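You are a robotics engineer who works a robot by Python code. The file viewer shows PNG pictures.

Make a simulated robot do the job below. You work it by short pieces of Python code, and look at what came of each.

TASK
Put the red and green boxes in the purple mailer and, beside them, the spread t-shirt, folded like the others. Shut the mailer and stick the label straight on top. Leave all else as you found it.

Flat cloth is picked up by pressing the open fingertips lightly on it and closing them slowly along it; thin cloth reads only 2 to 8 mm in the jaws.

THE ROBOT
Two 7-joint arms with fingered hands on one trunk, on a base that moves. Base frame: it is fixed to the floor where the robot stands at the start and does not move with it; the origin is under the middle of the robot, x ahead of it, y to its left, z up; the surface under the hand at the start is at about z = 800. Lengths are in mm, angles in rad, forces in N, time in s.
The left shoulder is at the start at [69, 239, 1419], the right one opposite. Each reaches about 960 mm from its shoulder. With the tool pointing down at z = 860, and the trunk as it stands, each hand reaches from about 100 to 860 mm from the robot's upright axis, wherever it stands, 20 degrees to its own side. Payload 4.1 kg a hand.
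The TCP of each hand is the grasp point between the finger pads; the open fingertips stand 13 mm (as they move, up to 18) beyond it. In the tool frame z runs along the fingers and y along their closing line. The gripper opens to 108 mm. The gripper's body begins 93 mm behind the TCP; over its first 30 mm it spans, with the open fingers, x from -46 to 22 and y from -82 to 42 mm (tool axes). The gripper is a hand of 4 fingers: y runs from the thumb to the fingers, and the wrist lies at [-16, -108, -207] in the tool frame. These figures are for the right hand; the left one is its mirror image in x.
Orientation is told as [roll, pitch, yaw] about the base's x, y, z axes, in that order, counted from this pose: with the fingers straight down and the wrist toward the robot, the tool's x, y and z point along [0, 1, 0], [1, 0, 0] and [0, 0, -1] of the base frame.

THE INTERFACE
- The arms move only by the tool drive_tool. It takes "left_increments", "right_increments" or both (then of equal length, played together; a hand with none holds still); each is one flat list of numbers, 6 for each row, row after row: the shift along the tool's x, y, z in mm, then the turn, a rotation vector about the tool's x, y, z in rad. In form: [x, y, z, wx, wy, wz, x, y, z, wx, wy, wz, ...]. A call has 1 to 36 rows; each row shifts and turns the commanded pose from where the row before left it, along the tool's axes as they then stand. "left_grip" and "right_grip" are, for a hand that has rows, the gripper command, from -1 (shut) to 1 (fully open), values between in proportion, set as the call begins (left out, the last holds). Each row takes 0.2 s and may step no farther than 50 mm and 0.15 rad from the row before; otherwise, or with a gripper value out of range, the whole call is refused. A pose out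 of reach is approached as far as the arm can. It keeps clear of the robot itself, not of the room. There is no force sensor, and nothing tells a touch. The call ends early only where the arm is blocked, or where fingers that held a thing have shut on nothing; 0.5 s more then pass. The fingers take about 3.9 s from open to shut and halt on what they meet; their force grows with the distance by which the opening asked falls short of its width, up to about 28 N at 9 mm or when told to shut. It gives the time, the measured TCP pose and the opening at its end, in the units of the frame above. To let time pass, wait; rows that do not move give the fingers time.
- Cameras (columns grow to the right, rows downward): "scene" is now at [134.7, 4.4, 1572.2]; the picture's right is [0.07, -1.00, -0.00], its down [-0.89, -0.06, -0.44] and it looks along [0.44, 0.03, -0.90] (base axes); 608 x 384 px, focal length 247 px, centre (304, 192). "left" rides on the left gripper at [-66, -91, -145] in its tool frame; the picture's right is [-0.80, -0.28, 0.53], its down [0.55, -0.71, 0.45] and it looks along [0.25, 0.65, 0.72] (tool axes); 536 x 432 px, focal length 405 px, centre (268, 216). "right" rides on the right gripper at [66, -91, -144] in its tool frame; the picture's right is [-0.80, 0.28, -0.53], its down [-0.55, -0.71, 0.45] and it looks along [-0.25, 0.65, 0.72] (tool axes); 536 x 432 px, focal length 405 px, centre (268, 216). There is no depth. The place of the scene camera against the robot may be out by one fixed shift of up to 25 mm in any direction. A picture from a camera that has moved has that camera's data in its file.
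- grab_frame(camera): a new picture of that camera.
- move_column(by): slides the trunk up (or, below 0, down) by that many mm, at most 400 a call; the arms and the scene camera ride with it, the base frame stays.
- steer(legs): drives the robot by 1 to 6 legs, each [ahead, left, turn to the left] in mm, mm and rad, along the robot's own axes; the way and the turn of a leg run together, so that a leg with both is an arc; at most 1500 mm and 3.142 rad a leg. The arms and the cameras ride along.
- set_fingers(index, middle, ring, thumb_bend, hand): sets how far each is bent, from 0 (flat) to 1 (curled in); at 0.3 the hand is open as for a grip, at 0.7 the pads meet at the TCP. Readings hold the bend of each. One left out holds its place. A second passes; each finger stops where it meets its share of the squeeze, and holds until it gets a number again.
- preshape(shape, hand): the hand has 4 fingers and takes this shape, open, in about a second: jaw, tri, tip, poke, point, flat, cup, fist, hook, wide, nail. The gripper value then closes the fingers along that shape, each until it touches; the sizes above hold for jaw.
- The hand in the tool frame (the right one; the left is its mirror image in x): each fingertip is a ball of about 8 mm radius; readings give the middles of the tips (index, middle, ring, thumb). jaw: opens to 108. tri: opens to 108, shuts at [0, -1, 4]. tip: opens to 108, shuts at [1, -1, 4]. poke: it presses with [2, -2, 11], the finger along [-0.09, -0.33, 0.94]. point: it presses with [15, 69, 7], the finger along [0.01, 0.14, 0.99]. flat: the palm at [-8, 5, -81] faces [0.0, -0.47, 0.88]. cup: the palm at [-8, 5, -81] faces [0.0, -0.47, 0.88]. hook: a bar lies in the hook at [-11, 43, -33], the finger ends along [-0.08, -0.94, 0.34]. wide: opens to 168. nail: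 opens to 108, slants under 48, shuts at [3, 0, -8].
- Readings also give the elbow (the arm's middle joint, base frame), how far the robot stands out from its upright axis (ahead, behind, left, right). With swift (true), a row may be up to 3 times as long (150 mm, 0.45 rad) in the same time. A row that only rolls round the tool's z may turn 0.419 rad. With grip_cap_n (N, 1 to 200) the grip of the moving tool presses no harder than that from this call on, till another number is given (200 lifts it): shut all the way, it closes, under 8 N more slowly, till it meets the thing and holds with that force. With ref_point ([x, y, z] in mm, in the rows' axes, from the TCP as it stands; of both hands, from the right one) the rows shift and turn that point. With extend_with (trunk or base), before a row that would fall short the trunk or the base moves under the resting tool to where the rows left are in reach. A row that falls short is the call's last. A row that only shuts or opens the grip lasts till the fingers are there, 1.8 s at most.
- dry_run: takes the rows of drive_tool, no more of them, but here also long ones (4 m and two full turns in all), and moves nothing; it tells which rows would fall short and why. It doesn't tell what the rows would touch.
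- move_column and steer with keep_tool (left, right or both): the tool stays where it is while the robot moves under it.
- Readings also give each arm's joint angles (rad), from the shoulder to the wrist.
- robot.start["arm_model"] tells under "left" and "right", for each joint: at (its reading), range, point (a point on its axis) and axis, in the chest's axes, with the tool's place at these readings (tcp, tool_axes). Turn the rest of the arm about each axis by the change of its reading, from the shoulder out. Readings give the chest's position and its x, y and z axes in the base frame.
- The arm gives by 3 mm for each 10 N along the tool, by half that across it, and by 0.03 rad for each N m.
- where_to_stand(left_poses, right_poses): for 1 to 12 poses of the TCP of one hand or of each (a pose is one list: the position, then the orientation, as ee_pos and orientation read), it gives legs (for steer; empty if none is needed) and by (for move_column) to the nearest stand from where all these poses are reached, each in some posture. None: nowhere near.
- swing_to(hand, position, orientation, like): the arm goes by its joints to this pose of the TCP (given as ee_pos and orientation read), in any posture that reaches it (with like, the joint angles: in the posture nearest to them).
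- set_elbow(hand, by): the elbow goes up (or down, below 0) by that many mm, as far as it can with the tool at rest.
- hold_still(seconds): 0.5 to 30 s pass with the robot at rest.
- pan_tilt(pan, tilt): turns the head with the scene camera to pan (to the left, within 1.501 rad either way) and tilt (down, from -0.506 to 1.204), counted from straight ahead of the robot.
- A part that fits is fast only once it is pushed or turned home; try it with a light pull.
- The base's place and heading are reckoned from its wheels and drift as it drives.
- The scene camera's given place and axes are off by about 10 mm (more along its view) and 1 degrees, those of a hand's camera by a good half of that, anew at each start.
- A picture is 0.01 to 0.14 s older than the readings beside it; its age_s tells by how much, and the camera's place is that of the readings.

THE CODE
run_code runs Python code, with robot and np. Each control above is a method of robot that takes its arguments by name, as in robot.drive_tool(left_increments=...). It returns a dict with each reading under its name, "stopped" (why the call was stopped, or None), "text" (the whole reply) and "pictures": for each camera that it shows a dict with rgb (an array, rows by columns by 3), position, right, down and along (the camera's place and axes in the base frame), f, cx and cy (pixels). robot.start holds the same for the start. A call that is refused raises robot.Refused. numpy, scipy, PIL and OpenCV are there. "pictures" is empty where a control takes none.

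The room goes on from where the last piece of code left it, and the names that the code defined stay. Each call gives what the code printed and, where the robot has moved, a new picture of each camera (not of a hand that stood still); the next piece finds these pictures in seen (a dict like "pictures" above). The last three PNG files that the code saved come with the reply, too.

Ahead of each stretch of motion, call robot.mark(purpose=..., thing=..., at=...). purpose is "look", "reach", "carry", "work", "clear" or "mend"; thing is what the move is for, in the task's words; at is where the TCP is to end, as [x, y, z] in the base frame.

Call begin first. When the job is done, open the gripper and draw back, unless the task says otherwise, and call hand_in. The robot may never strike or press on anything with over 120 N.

Request:
begin()

```text
The code runs in /workdir/runs/start0.
clock: 0.0
left_ee_pos: [454.7, 173.2, 986.3]
left_orientation: [0.0, 0.002, -0.002]
left_gripper_width: 107.6
left_shape: jaw
left_bend: [0.3, 0.3, 0.3, 0.3]
left_fingertips: [[-8.5, 60.9, 3.7], [9.6, 61.0, 5.2], [27.5, 62.8, 0.1], [6.7, -61.2, 1.7]]
left_joint angles: [-0.054, 0.276, -0.576, 2.265, -0.166, -1.536, 0.602]
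left_elbow: [75.0, 327.0, 1045.0]
right_ee_pos: [631.3, -237.8, 1019.9]
right_orientation: [0.0, 0.0, 0.0]
right_gripper_width: 108.0
right_shape: jaw
right_bend: [0.3, 0.3, 0.3, 0.3]
right_fingertips: [[9.5, 60.8, 3.7], [-10.3, 62.4, 4.2], [-28.0, 62.5, 0.4], [-6.9, -61.1, 2.3]]
right_joint angles: [0.489, 0.768, -0.771, 1.944, 0.358, -1.307, 0.998]
right_elbow: [265.0, -474.0, 1180.0]
trunk travel left (down, up): [-925.0, 15.0]
robot x, y, heading: [-2.8, -2.4, -0.003]
stands out: [710.0, 290.0, 400.0, 560.0]
chest position: [4.0, -0.8, 1418.5]
chest axes: [[1.0, 0.0, -0.0028], [0.0, 1.0, 0.0006], [0.0028, -0.0006, 1.0]]
head pan, tilt: [0.066, 1.108]
at 0 s; pictures: scene, right, left
```

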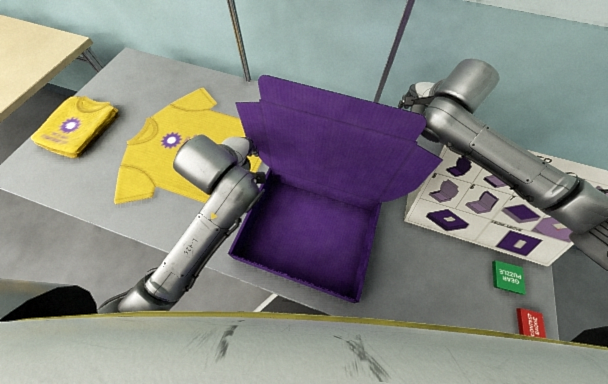

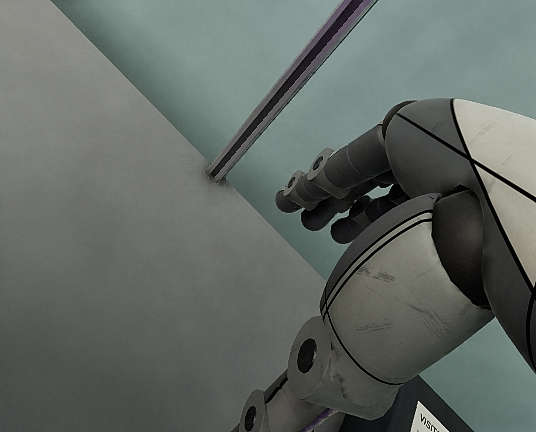

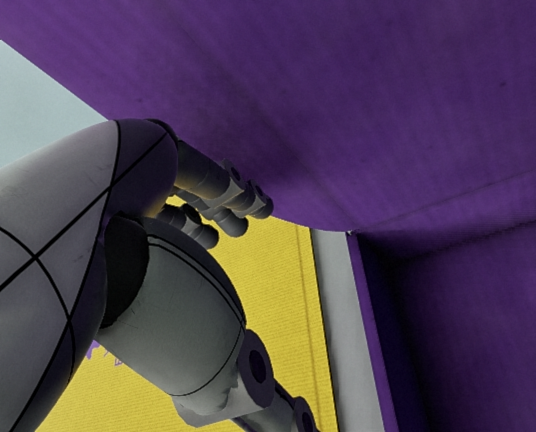

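```python
from PIL import Image
import json
def save(p,name,scale=2,crop=None):
    im=Image.fromarray(p['rgb'] if isinstance(p,dict) else p)
    if crop: im=im.crop(crop)
    im=im.resize((int(im.width*scale),int(im.height*scale)),Image.LANCZOS)
    im.save(name)
p=robot.start['pictures']['scene']
print({k:v for k,v in p.items() if k!='rgb'})
print(robot.start.keys())
print(robot.start['arm_model'])
save(p,'s0.png',3)
save(p,'s1.png',6,(390,130,600,350))
save(p,'s2.png',6,(20,70,280,220))
```

```text
{'position': array([ 134.7,    4.4, 1572.2]), 'right': array([ 6.560e-02, -9.978e-01, -7.000e-04]), 'down': array([-0.8941, -0.0585, -0.4441]), 'along': array([ 0.4431,  0.0298, -0.896 ]), 'f': 247.4, 'cx': 304.0, 'cy': 192.0, 'age_s': 0.037}
dict_keys(['stopped', 'text', 'clock', 'left_ee_pos', 'left_orientation', 'left_gripper_width', 'left_shape', 'left_bend', 'left_fingertips', 'left_joint angles', 'left_elbow', 'right_ee_pos', 'right_orientation', 'right_gripper_width', 'right_shape', 'right_bend', 'right_fingertips', 'right_joint angles', 'right_elbow', 'trunk travel left (down, up)', 'robot x, y, heading', 'stands out', 'chest position', 'chest axes', 'head pan, tilt', 'pictures', 'arm_model'])
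{'left': {'at': [-0.05376, 0.27576, -0.57578, 2.26631, -0.16633, -1.53572, 0.60127], 'range': [[-1.15192, 2.96706], [-0.40143, 2.56563], [-2.56563, 2.56563], [0.03491, 2.51327], [-2.86234, 2.86234], [-2.00713, 2.00713], [-3.00197, 3.00197]], 'point': [[66.0, 166.5, 0.4], [64.9, 240.0, 0.4], [59.0, 271.2, -110.0], [71.8, 327.8, -373.6], [159.0, 264.3, -350.9], [340.3, 191.0, -223.0], [373.6, 190.8, -266.8]], 'axis': [[0.0008, -0.9555, -0.295], [0.9987, 0.0159, -0.0486], [0.0511, -0.2714, 0.9611], [-0.5421, -0.8158, -0.2015], [-0.6767, 0.566, -0.4709], [-0.4521, -0.8242, -0.341], [-0.6044, 0.002, 0.7967]], 'slides': [False, False, False, False, False, False, False], 'tcp': [449.2, 174.3, -429.6], 'tool_axes': [[0.0018, 1.0, -0.0012], [1.0, -0.0018, 0.0033], [0.0033, -0.0012, -1.0]]}, 'right': {'at': [0.48852, 0.76847, -0.77144, 1.94412, 0.35709, -1.30655, 0.99903], 'range': [[-1.15192, 2.96706], [-0.40143, 2.56563], [-2.56563, 2.56563], [0.03491, 2.51327], [-2.86234, 2.86234], [-2.00713, 2.00713], [-3.00197, 3.00197]], 'point': [[66.0, -164.9, 0.6], [76.2, -237.7, 3.1], [124.5, -314.0, -67.9], [261.9, -472.9, -237.4], [343.8, -399.6, -245.6], [516.3, -252.6, -188.1], [549.6, -252.7, -231.9]], 'axis': [[-0.0008, -0.9552, 0.2961], [-0.8818, -0.1389, -0.4507], [0.4205, -0.6646, -0.6177], [0.4615, -0.4295, 0.7762], [0.574, 0.8117, 0.1079], [0.6689, -0.5408, 0.5101], [0.6059, -0.001, -0.7956]], 'slides': [False, False, False, False, False, False, False], 'tcp': [625.6, -236.7, -394.6], 'tool_axes': [[0.0003, 1.0, -0.001], [1.0, -0.0003, 0.0051], [0.0051, -0.001, -1.0]]}}
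at 0 s; pictures: s0.png, s1.png, s2.png
```

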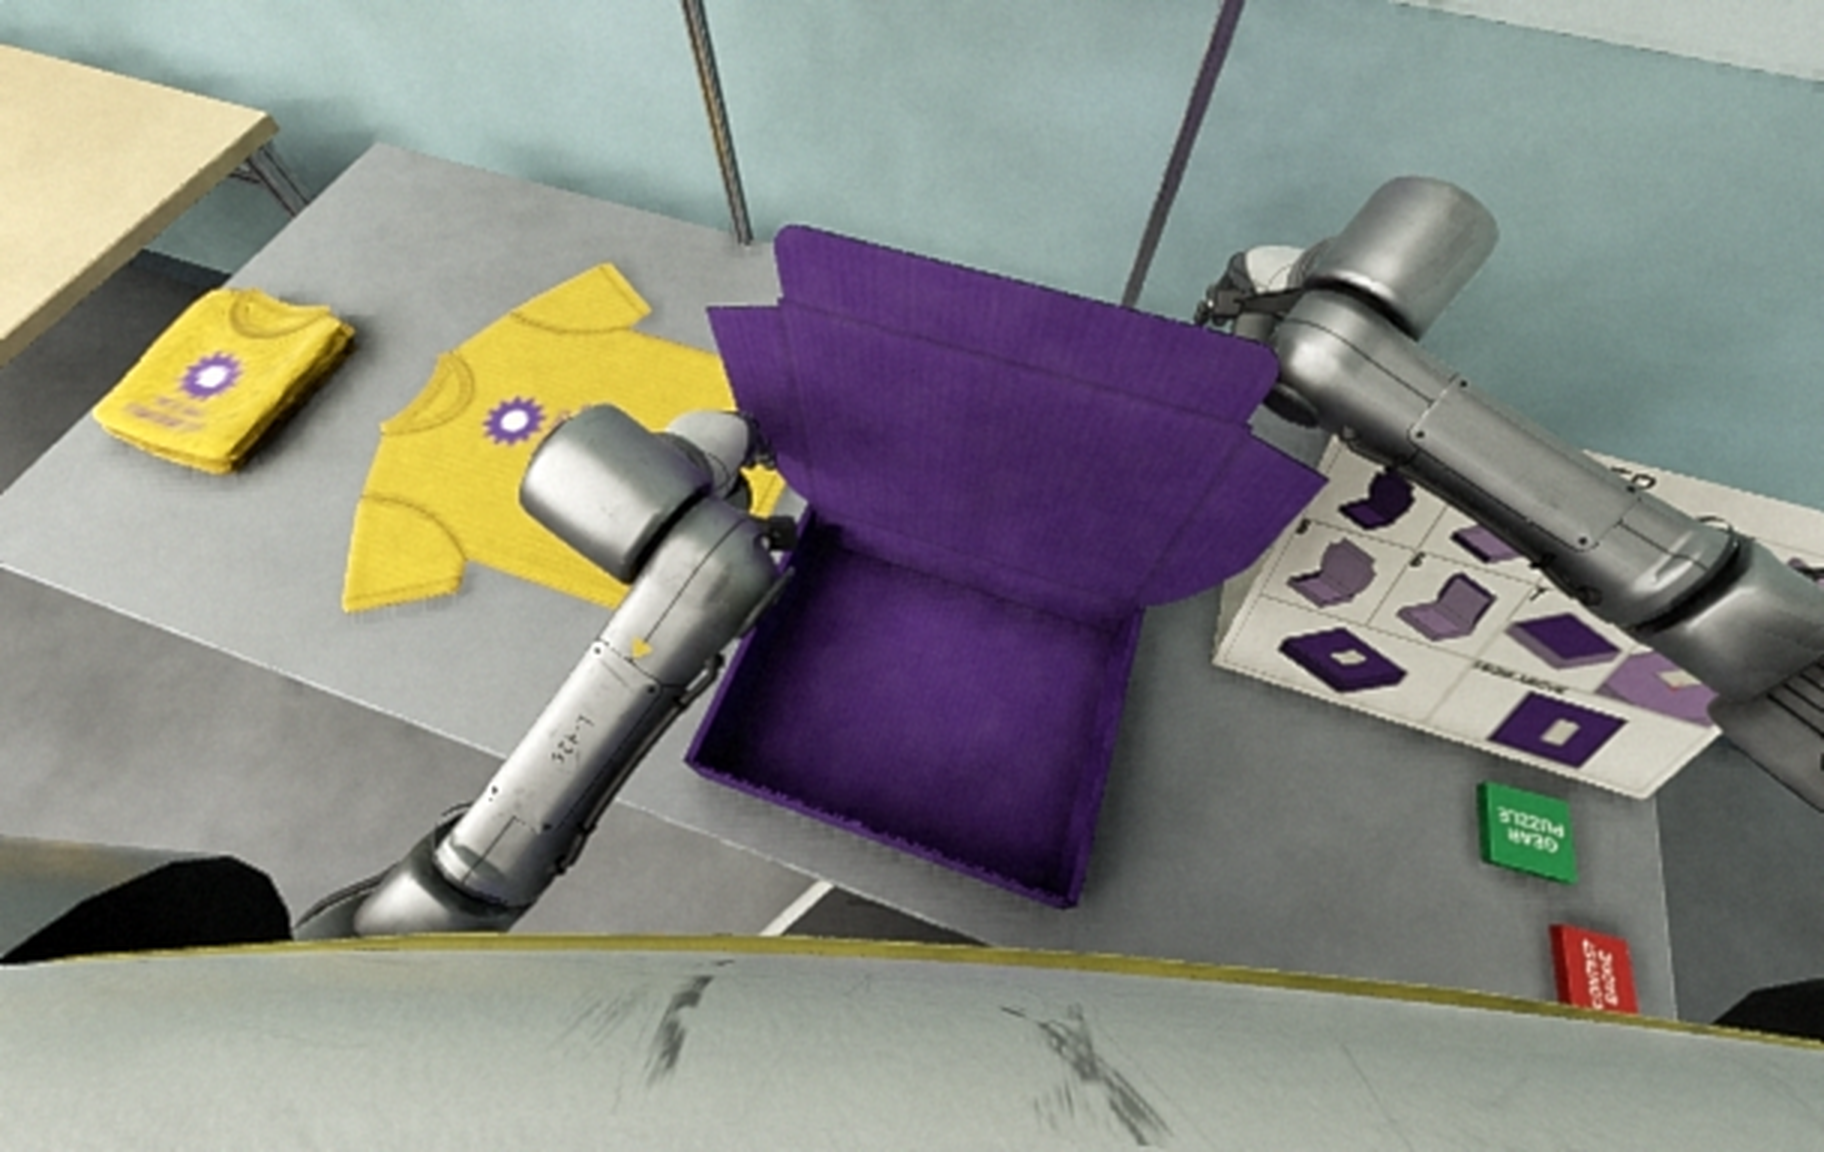

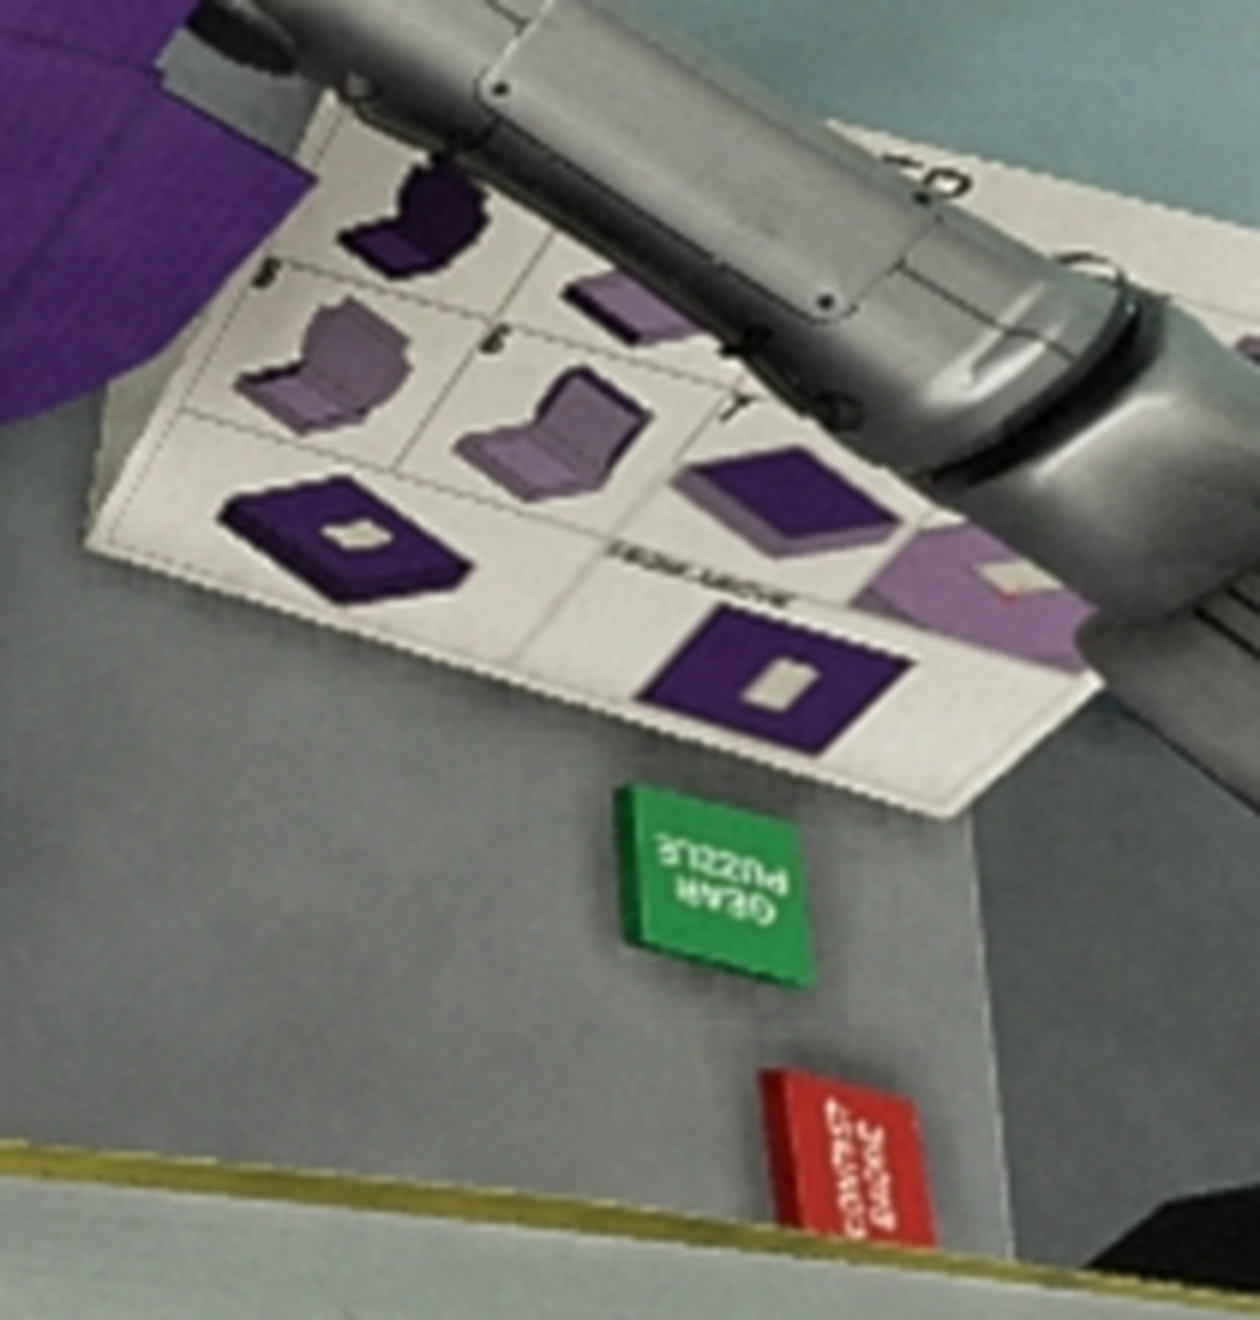

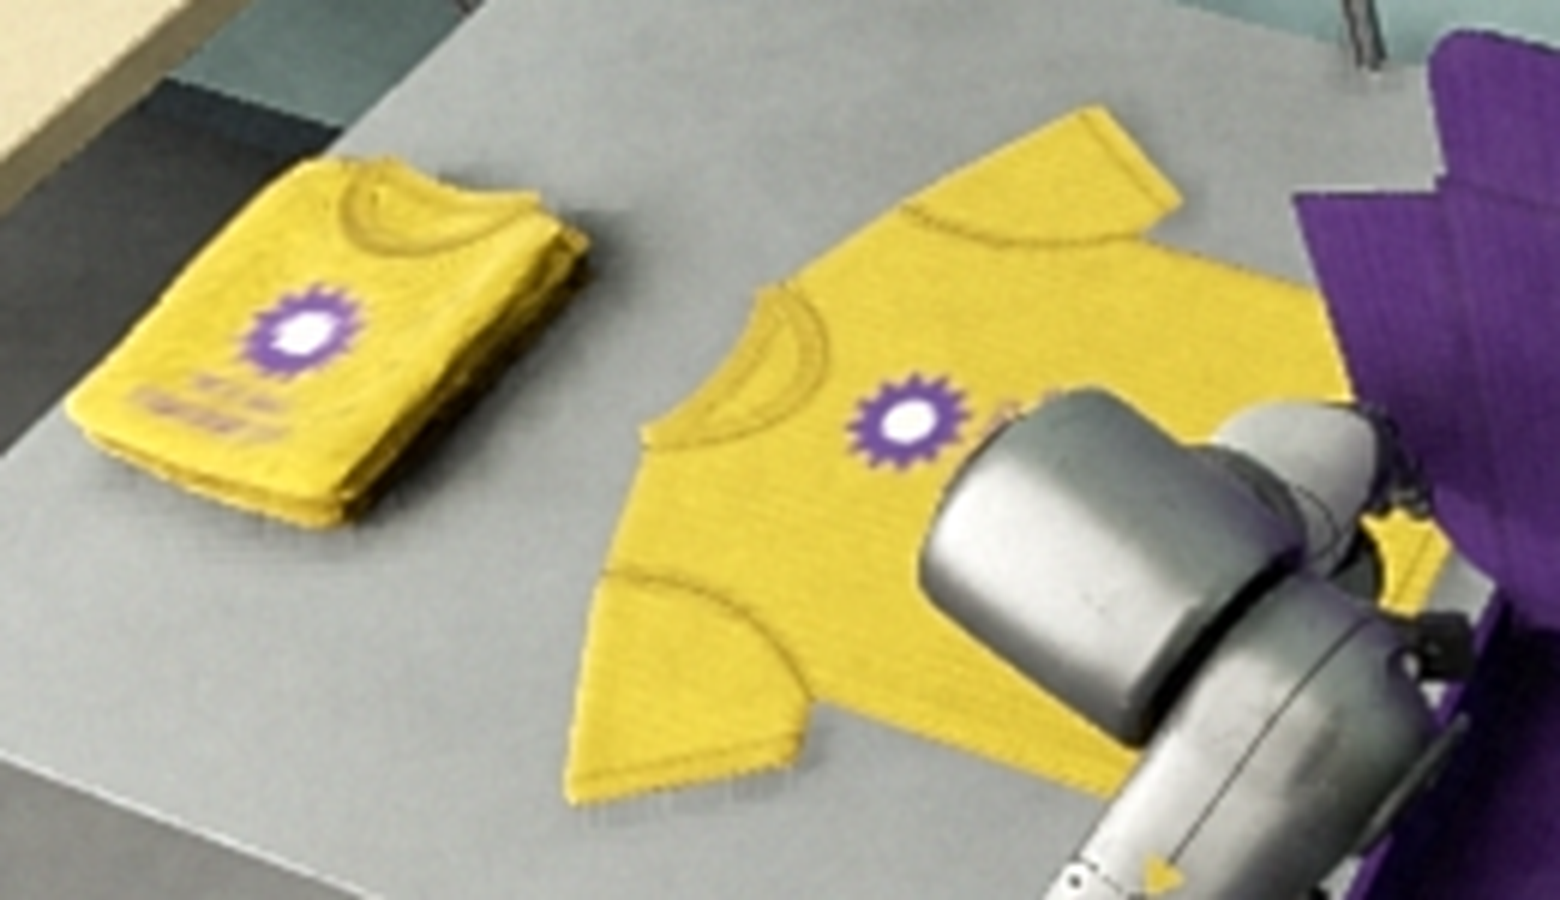

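```python
from scipy.spatial.transform import Rotation as Rot
import cv2
np.set_printoptions(precision=1,suppress=True,linewidth=160)
def ray(p,u,v):
    d=np.array(p['along'])+np.array(p['right'])*(u-p['cx'])/p['f']+np.array(p['down'])*(v-p['cy'])/p['f']
    return np.array(p['position'],float),d/np.linalg.norm(d)
def bp(p,u,v,z=800):
    o,d=ray(p,u,v); return o+d*(z-o[2])/d[2]
def proj(p,X):
    X=np.atleast_2d(X)-np.array(p['position'])
    a=X@np.array(p['along'])
    return np.c_[p['cx']+p['f']*(X@np.array(p['right']))/a,p['cy']+p['f']*(X@np.array(p['down']))/a]
def ortho(p,x0,x1,y0,y1,z=800,s=1.0,name=None,grid=100):
    # up = +x, left=+y
    xs=np.arange(x1,x0,-1/s); ys=np.arange(y1,y0,-1/s)
    Y,X=np.meshgrid(ys,xs)
    P=np.stack([X,Y,np.full_like(X,z)],-1).reshape(-1,3)
    uv=proj(p,P).reshape(X.shape+(2,)).astype(np.float32)-0.5
    im=cv2.remap(p['rgb'],uv[...,0],uv[...,1],cv2.INTER_CUBIC)
    if grid:
        for x in range(int(np.ceil(x0/grid))*grid,int(x1),grid):
            r=int((x1-x)*s); im[r:r+1,::4]=(255,0,0); cv2.putText(im,str(x),(2,r-2),0,0.45,(255,0,0),1)
        for y in range(int(np.ceil(y0/grid))*grid,int(y1),grid):
            c=int((y1-y)*s); im[::4,c:c+1]=(255,0,0); cv2.putText(im,str(y),(c+2,12),0,0.45,(255,0,0),1)
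    if name: Image.fromarray(im).save(name)
    return im
P0=p
ortho(p,-100,1300,-900,1300,800,0.75,'o0.png');
for n,(u,v) in dict(tblFL=(376,143),tblNL=(0,566),tblN=(990,945),tblR=(1660,800),tblR2=(1677,1020),post=(745,243),mailNL=(690,765),mailNR=(1075,907)).items():
    print(n,bp(p,u/3,v/3))
```

```text
tblFL [1247.8  956.3  800. ]
tblNL [ 460.  1095.8  800. ]
tblN [138.5 -67.6 800. ]
tblR [ 314.  -739.9  800. ]
tblR2 [ 118.7 -682.3  800. ]
post [1054.2  315.4  800. ]
mailNL [284.6 244.2 800. ]
mailNR [ 176.2 -147.6  800. ]
at 0 s; pictures: o0.png
```

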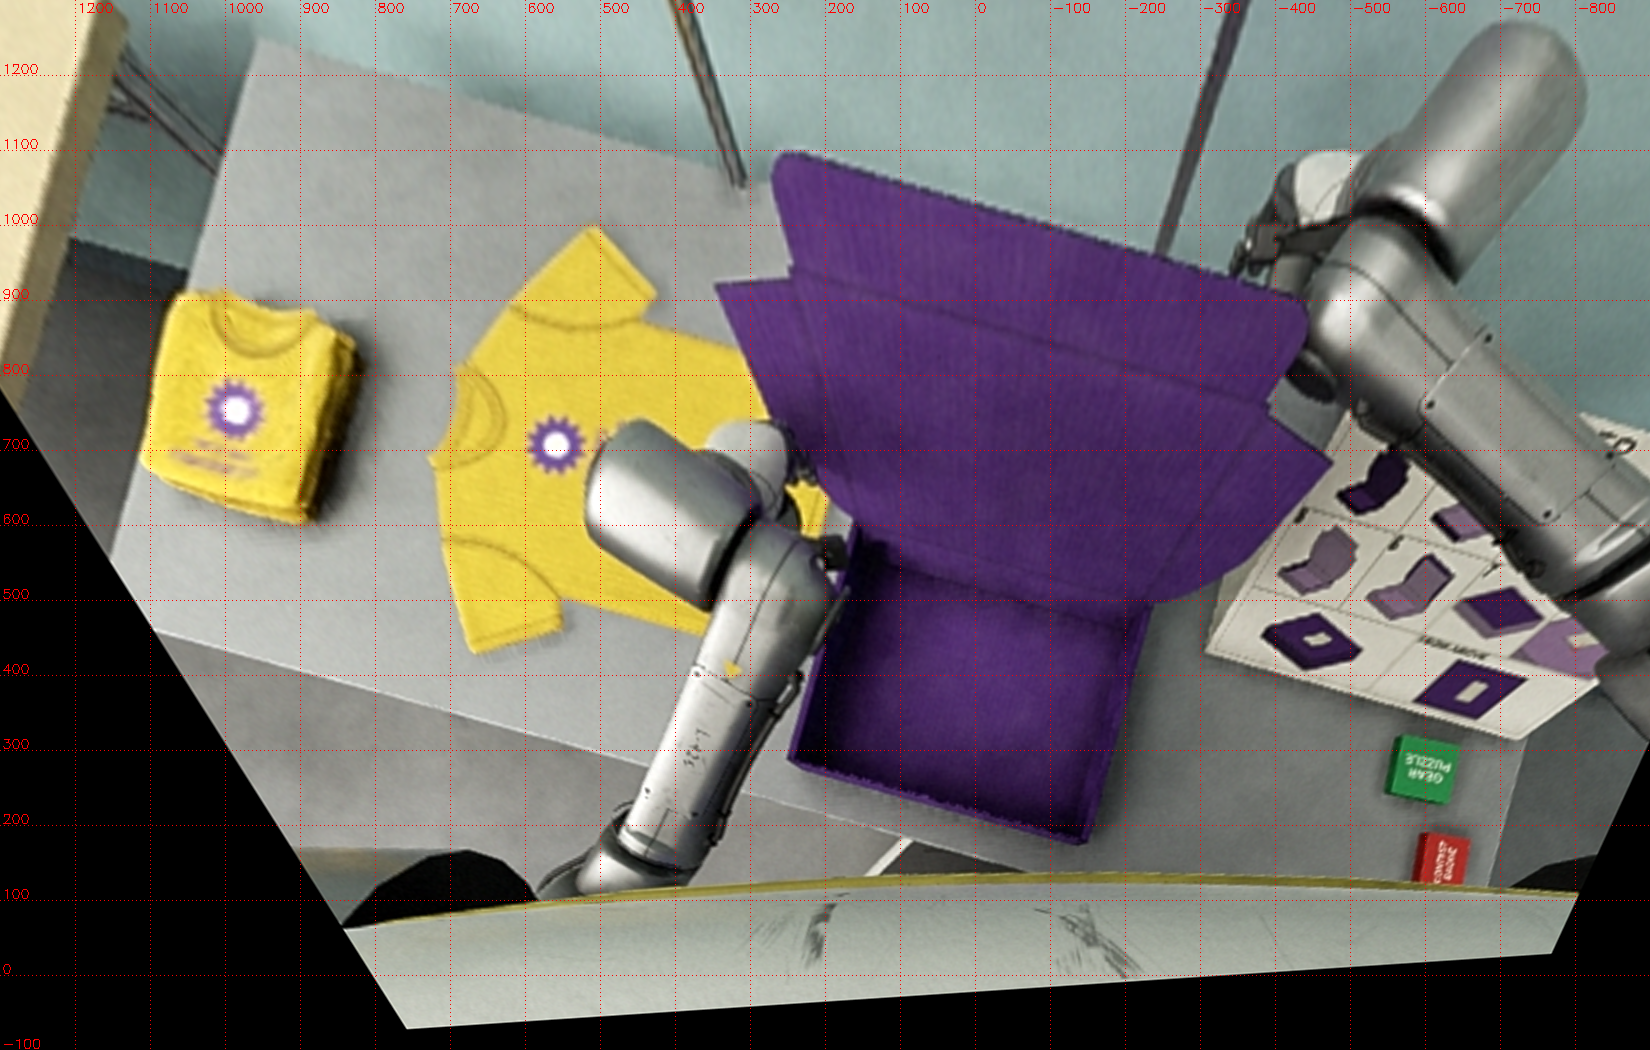

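```python
robot.mark(purpose="look",thing="label and folding card",at=[631,-238,1020])
r=robot.pan_tilt(pan=-0.9,tilt=0.95)
P1=r['pictures']['scene'] if r['pictures'] else robot.grab_frame(camera='scene')['pictures']['scene']
print(r['text'])
save(P1,'s0.png',3)
```

```text
clock: 1.6
left_ee_pos: [454.7, 173.6, 986.6]
left_orientation: [0.0, 0.003, -0.002]
left_gripper_width: 107.6
left_shape: jaw
left_bend: [0.3, 0.3, 0.3, 0.3]
left_fingertips: [[-8.5, 60.9, 3.7], [9.6, 61.0, 5.2], [27.5, 62.8, 0.1], [6.7, -61.2, 1.7]]
left_joint angles: [-0.052, 0.276, -0.574, 2.267, -0.164, -1.538, 0.6]
left_elbow: [75.0, 327.0, 1045.0]
right_ee_pos: [631.3, -237.5, 1019.7]
right_orientation: [0.0, 0.002, 0.0]
right_gripper_width: 108.0
right_shape: jaw
right_bend: [0.3, 0.3, 0.3, 0.3]
right_fingertips: [[9.5, 60.8, 3.7], [-10.3, 62.4, 4.2], [-28.0, 62.5, 0.4], [-6.9, -61.1, 2.3]]
right_joint angles: [0.489, 0.768, -0.771, 1.944, 0.358, -1.307, 0.998]
right_elbow: [265.0, -473.0, 1180.0]
trunk travel left (down, up): [-925.0, 15.0]
robot x, y, heading: [-2.8, -2.4, -0.003]
stands out: [710.0, 290.0, 400.0, 560.0]
chest position: [4.0, -0.8, 1418.5]
chest axes: [[1.0, 0.0, -0.0028], [0.0, 1.0, 0.0006], [0.0028, -0.0006, 1.0]]
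head pan, tilt: [-0.899, 0.948]
at 2 s; pictures: scene, s0.png
```

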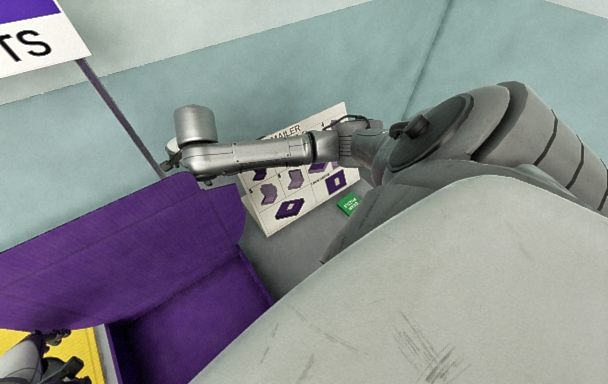

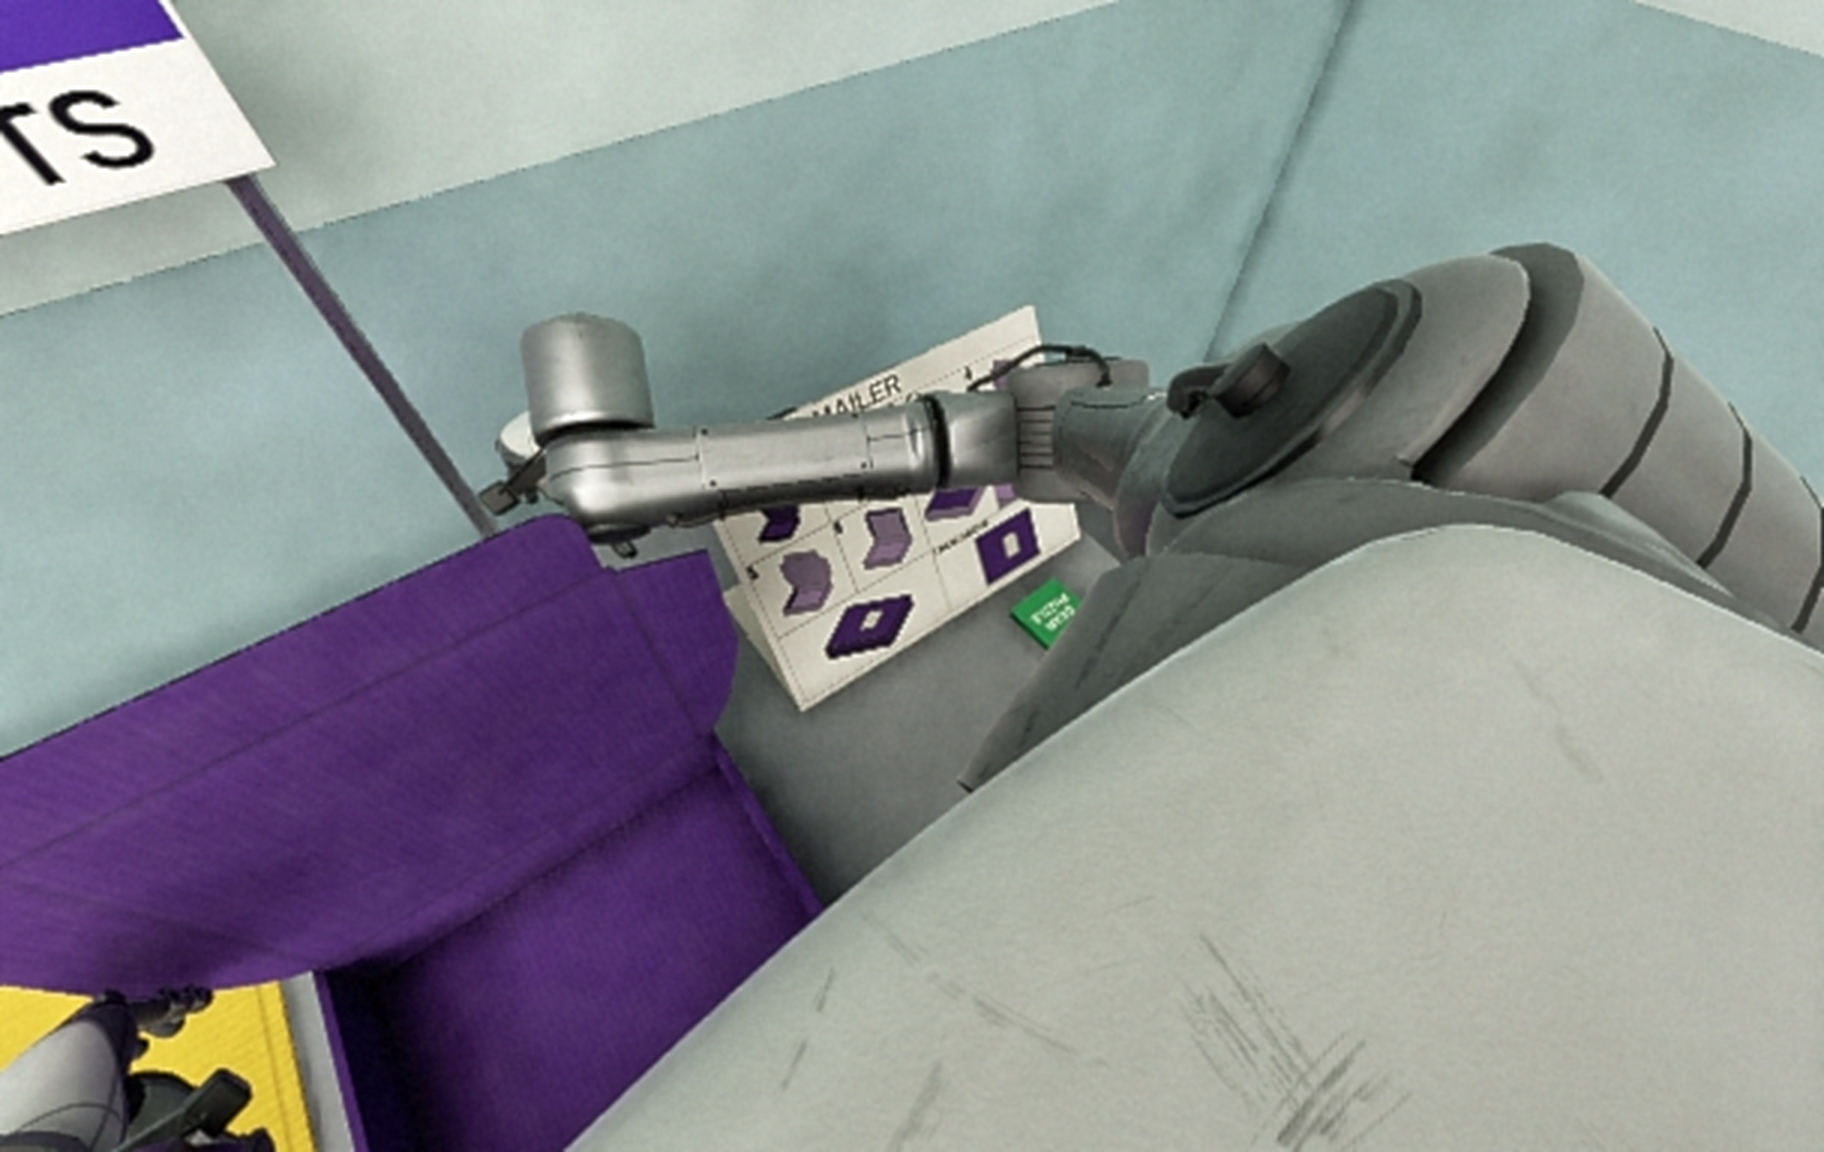

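```python
R0=np.array([[0,1,0],[1,0,0],[0,0,-1]],float).T
def Rof(o): return Rot.from_euler('xyz',o).as_matrix()@R0
def oof(R): return Rot.from_matrix(R@R0.T).as_euler('xyz')
def tri(*obs):
    A=np.zeros((3,3));b=np.zeros(3)
    for p,u,v in obs:
        o,d=ray(p,u,v); M=np.eye(3)-np.outer(d,d); A+=M;b+=M@o
    X=np.linalg.solve(A,b)
    return X,[float(np.round(np.linalg.norm(proj(p,X)[0]-[u,v]),1)) for p,u,v in obs]
H=-0.27
RT=Rot.from_euler('z',H).as_matrix()
def T2B(p): return RT@np.array(p,float)
def B2T(p): return RT.T@np.array(p,float)
print({k:v for k,v in P1.items() if k!='rgb'})
for z in (860,870):
  for n,(u,v) in dict(NL=(686,762),NR=(1077,905),FR=(1145,607),FL=(808,510)).items():
    print(z,n,B2T(bp(P0,u/3,v/3,z)))
# lid corners
for z in (1100,1120,1140):
    a=B2T(bp(P0,780/3,298/3,z));b=B2T(bp(P0,1250/3,427/3,z));print(z,a,b,np.linalg.norm(a-b), B2T(bp(P0,707/3,308/3,z)),B2T(bp(P0,1327/3,480/3,z)))
print('card',B2T(bp(P0,1213/3,662/3)),B2T(bp(P0,1648/3,798/3)),B2T(bp(P1,803/3,711/3)),B2T(bp(P1,724/3,592/3)))
for z in (1000,1050,1100,1150): print(z,B2T(bp(P1,1030/3,307/3,z)))
print('green',B2T(bp(P0,1530/3,833/3,825)),'red',B2T(bp(P0,1600/3,975/3,825)))
print(B2T(robot.start['right_ee_pos']),B2T(robot.start['left_ee_pos']))
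PL=robot.start['pictures']['left'];PR=robot.start['pictures']['right']
save(PL,'s1.png',2);save(PR,'s2.png',2)
print(tri((P0,808/3,510/3),(PL,347,232),(P1,314/3,972/3)))
print(tri((P0,1125/3,305/3),(PR,217,180)))
```

```text
{'position': array([ 114.3,  -76.2, 1586.3]), 'right': array([-0.8, -0.6,  0. ]), 'down': array([-0.5,  0.6, -0.6]), 'along': array([ 0.4, -0.5, -0.8]), 'f': 247.4, 'cx': 304.0, 'cy': 192.0, 'age_s': 0.041}
860 NL [204.2 295.1 860. ]
860 NR [205.1 -86.  860. ]
860 FR [507.9 -85.8 860. ]
860 FL [501.4 294.2 860. ]
870 NL [203.1 291.5 870. ]
870 NR [204.  -84.3 870. ]
870 FR [502.6 -84.  870. ]
870 FL [496.1 290.6 870. ]
1100 [ 567.1  315.4 1100. ] [ 560.9  -90.8 1100. ] 406.27389061454096 [ 535.5  370.3 1100. ] [ 529.8 -152.8 1100. ]
1120 [ 548.6  303.8 1120. ] [ 542.6  -85.2 1120. ] 389.06618664950327 [ 518.3  356.3 1120. ] [ 512.8 -144.6 1120. ]
1140 [ 530.   292.1 1140. ] [ 524.3  -79.7 1140. ] 371.85848268446557 [ 501.   342.3 1140. ] [ 495.8 -136.5 1140. ]
card [ 499.1 -180.   800. ] [ 498.1 -618.   800. ] [ 503.  -160.6  800. ] [ 704.9 -164.9  800. ]
1000 [ 727.9 -670.5 1000. ]
1050 [ 676.9 -617.  1050. ]
1100 [ 626.  -563.5 1100. ]
1150 [ 575.  -509.9 1150. ]
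green [ 413.5 -487.2  825. ] red [ 306.  -543.4  825. ]
[ 671.9  -60.8 1019.9] [392.  288.2 986.3]
(array([502.1, 133.3, 954.4]), [1.4, 30.7, 7.1])
(array([ 682.9, -177.6, 1035.3]), [8.4, 52.5])
at 2 s; pictures: s1.png, s2.png
```

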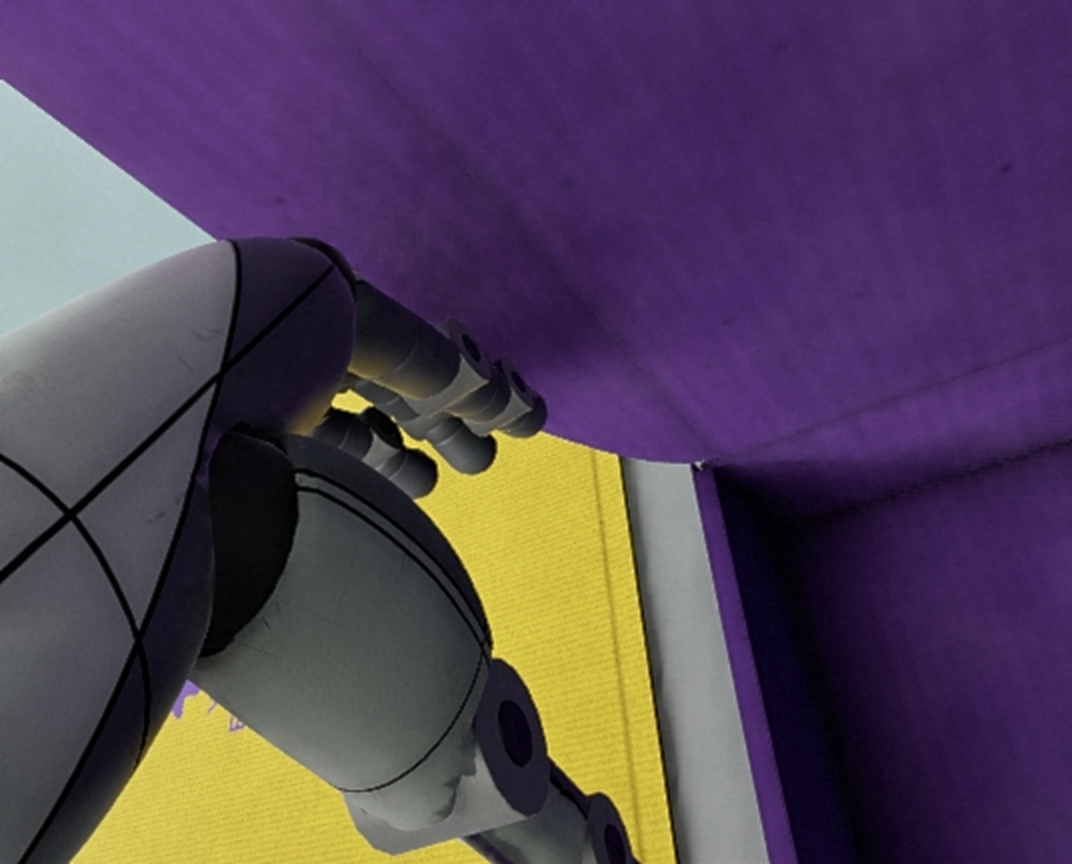

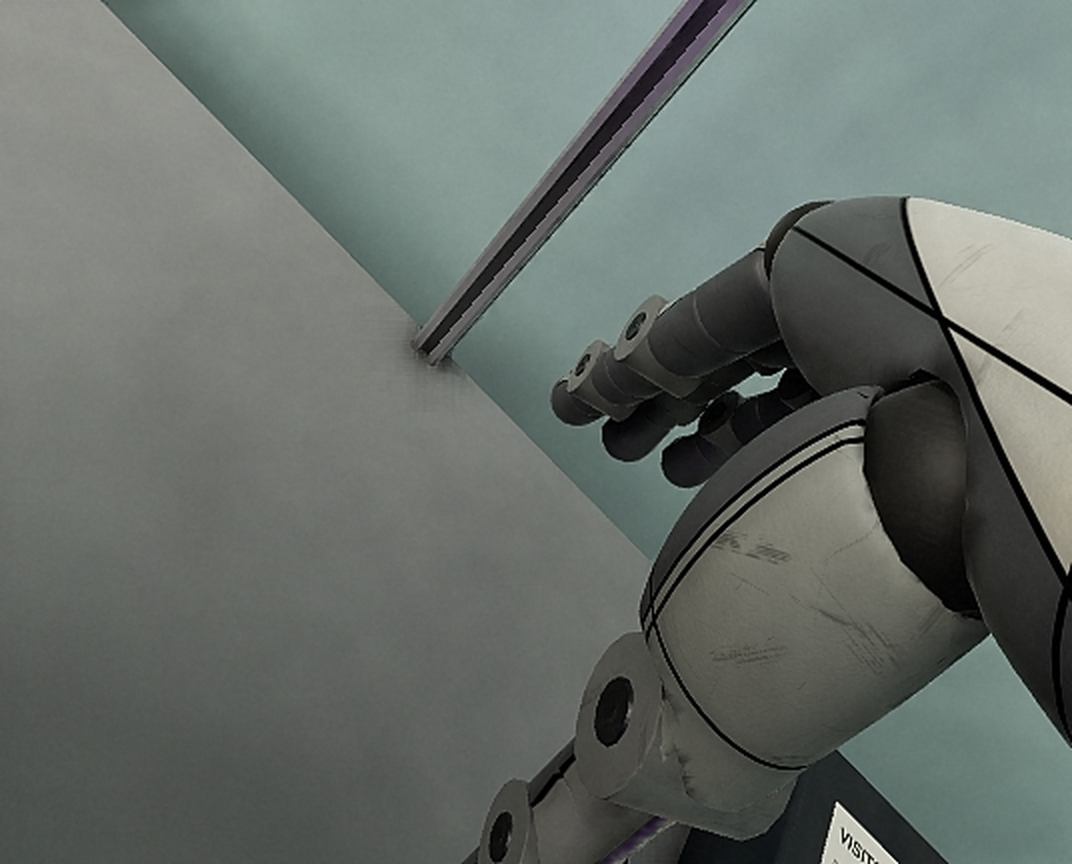

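```python
def tips(r,h):
    R=Rof(r[h+'_orientation']); return np.array(r[h+'_ee_pos'])+np.array(r[h+'_fingertips'])@R.T
def overlay(p,pts,name,scale=2,crop=None,lines=None):
    im=Image.fromarray(p['rgb']); x0=y0=0
    if crop: im=im.crop(crop); x0,y0=crop[:2]
    im=np.array(im.resize((int(im.width*scale),int(im.height*scale)),Image.LANCZOS))
    if pts is not None and len(pts):
      for i,(u,v) in enumerate(proj(p,np.array(pts))):
        if abs(u)<5000 and abs(v)<5000:
            c=(int((u-x0)*scale),int((v-y0)*scale)); cv2.drawMarker(im,c,(255,0,0),cv2.MARKER_CROSS,12,1); cv2.putText(im,str(i),(c[0]+5,c[1]-5),0,0.5,(255,0,0),1)
    for L in (lines or []):
        q=((proj(p,np.array(L))-[x0,y0])*scale).astype(np.int32); cv2.polylines(im,[q],False,(0,255,0),1,cv2.LINE_AA)
    Image.fromarray(im).save(name)
S=robot.start
overlay(PL,tips(S,'left'),'s1.png');overlay(PR,tips(S,'right'),'s2.png')
overlay(P0,np.r_[tips(S,'left'),tips(S,'right'),[PL['position'],PR['position']]],'s0.png',5,(160,40,520,260))
for z in (800,850,860,870,880): print(z,B2T(bp(PL,347,232,z)),B2T(bp(P0,808/3,510/3,z)),B2T(bp(P1,314/3,972/3,z)))
print(B2T(bp(PR,217,178)),B2T(bp(P0,745/3,243/3)))
print(B2T(bp(PR,51,0)),B2T(bp(PR,325,280)),B2T(bp(P0,376/3,143/3)))
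print(B2T(bp(PL,310,228)),B2T(bp(PL,337,430)),B2T(bp(P1,281/3,985/3)),B2T(bp(P1,313/3,1150/3)))
```

```text
800 [524.  302.9 800. ] [532.8 315.6 800. ] [544.1 350.6 800. ]
850 [493.4 287.5 850. ] [506.6 297.7 850. ] [517.8 325.5 850. ]
860 [487.3 284.4 860. ] [501.4 294.2 860. ] [512.6 320.5 860. ]
870 [481.1 281.3 870. ] [496.1 290.6 870. ] [507.3 315.5 870. ]
880 [475.  278.2 880. ] [490.9 287.  880. ] [502.  310.5 880. ]
[900.   20.3 800. ] [931.9 585.2 800. ]
[907.8 303.9 800. ] [ 911.  -164.1  800. ] [ 947.5 1254.5  800. ]
[543.5 340.8 800. ] [357.  342.4 800. ] [550.5 377.7 800. ] [400.8 379.1 800. ]
at 2 s; pictures: s1.png, s2.png, s0.png
```

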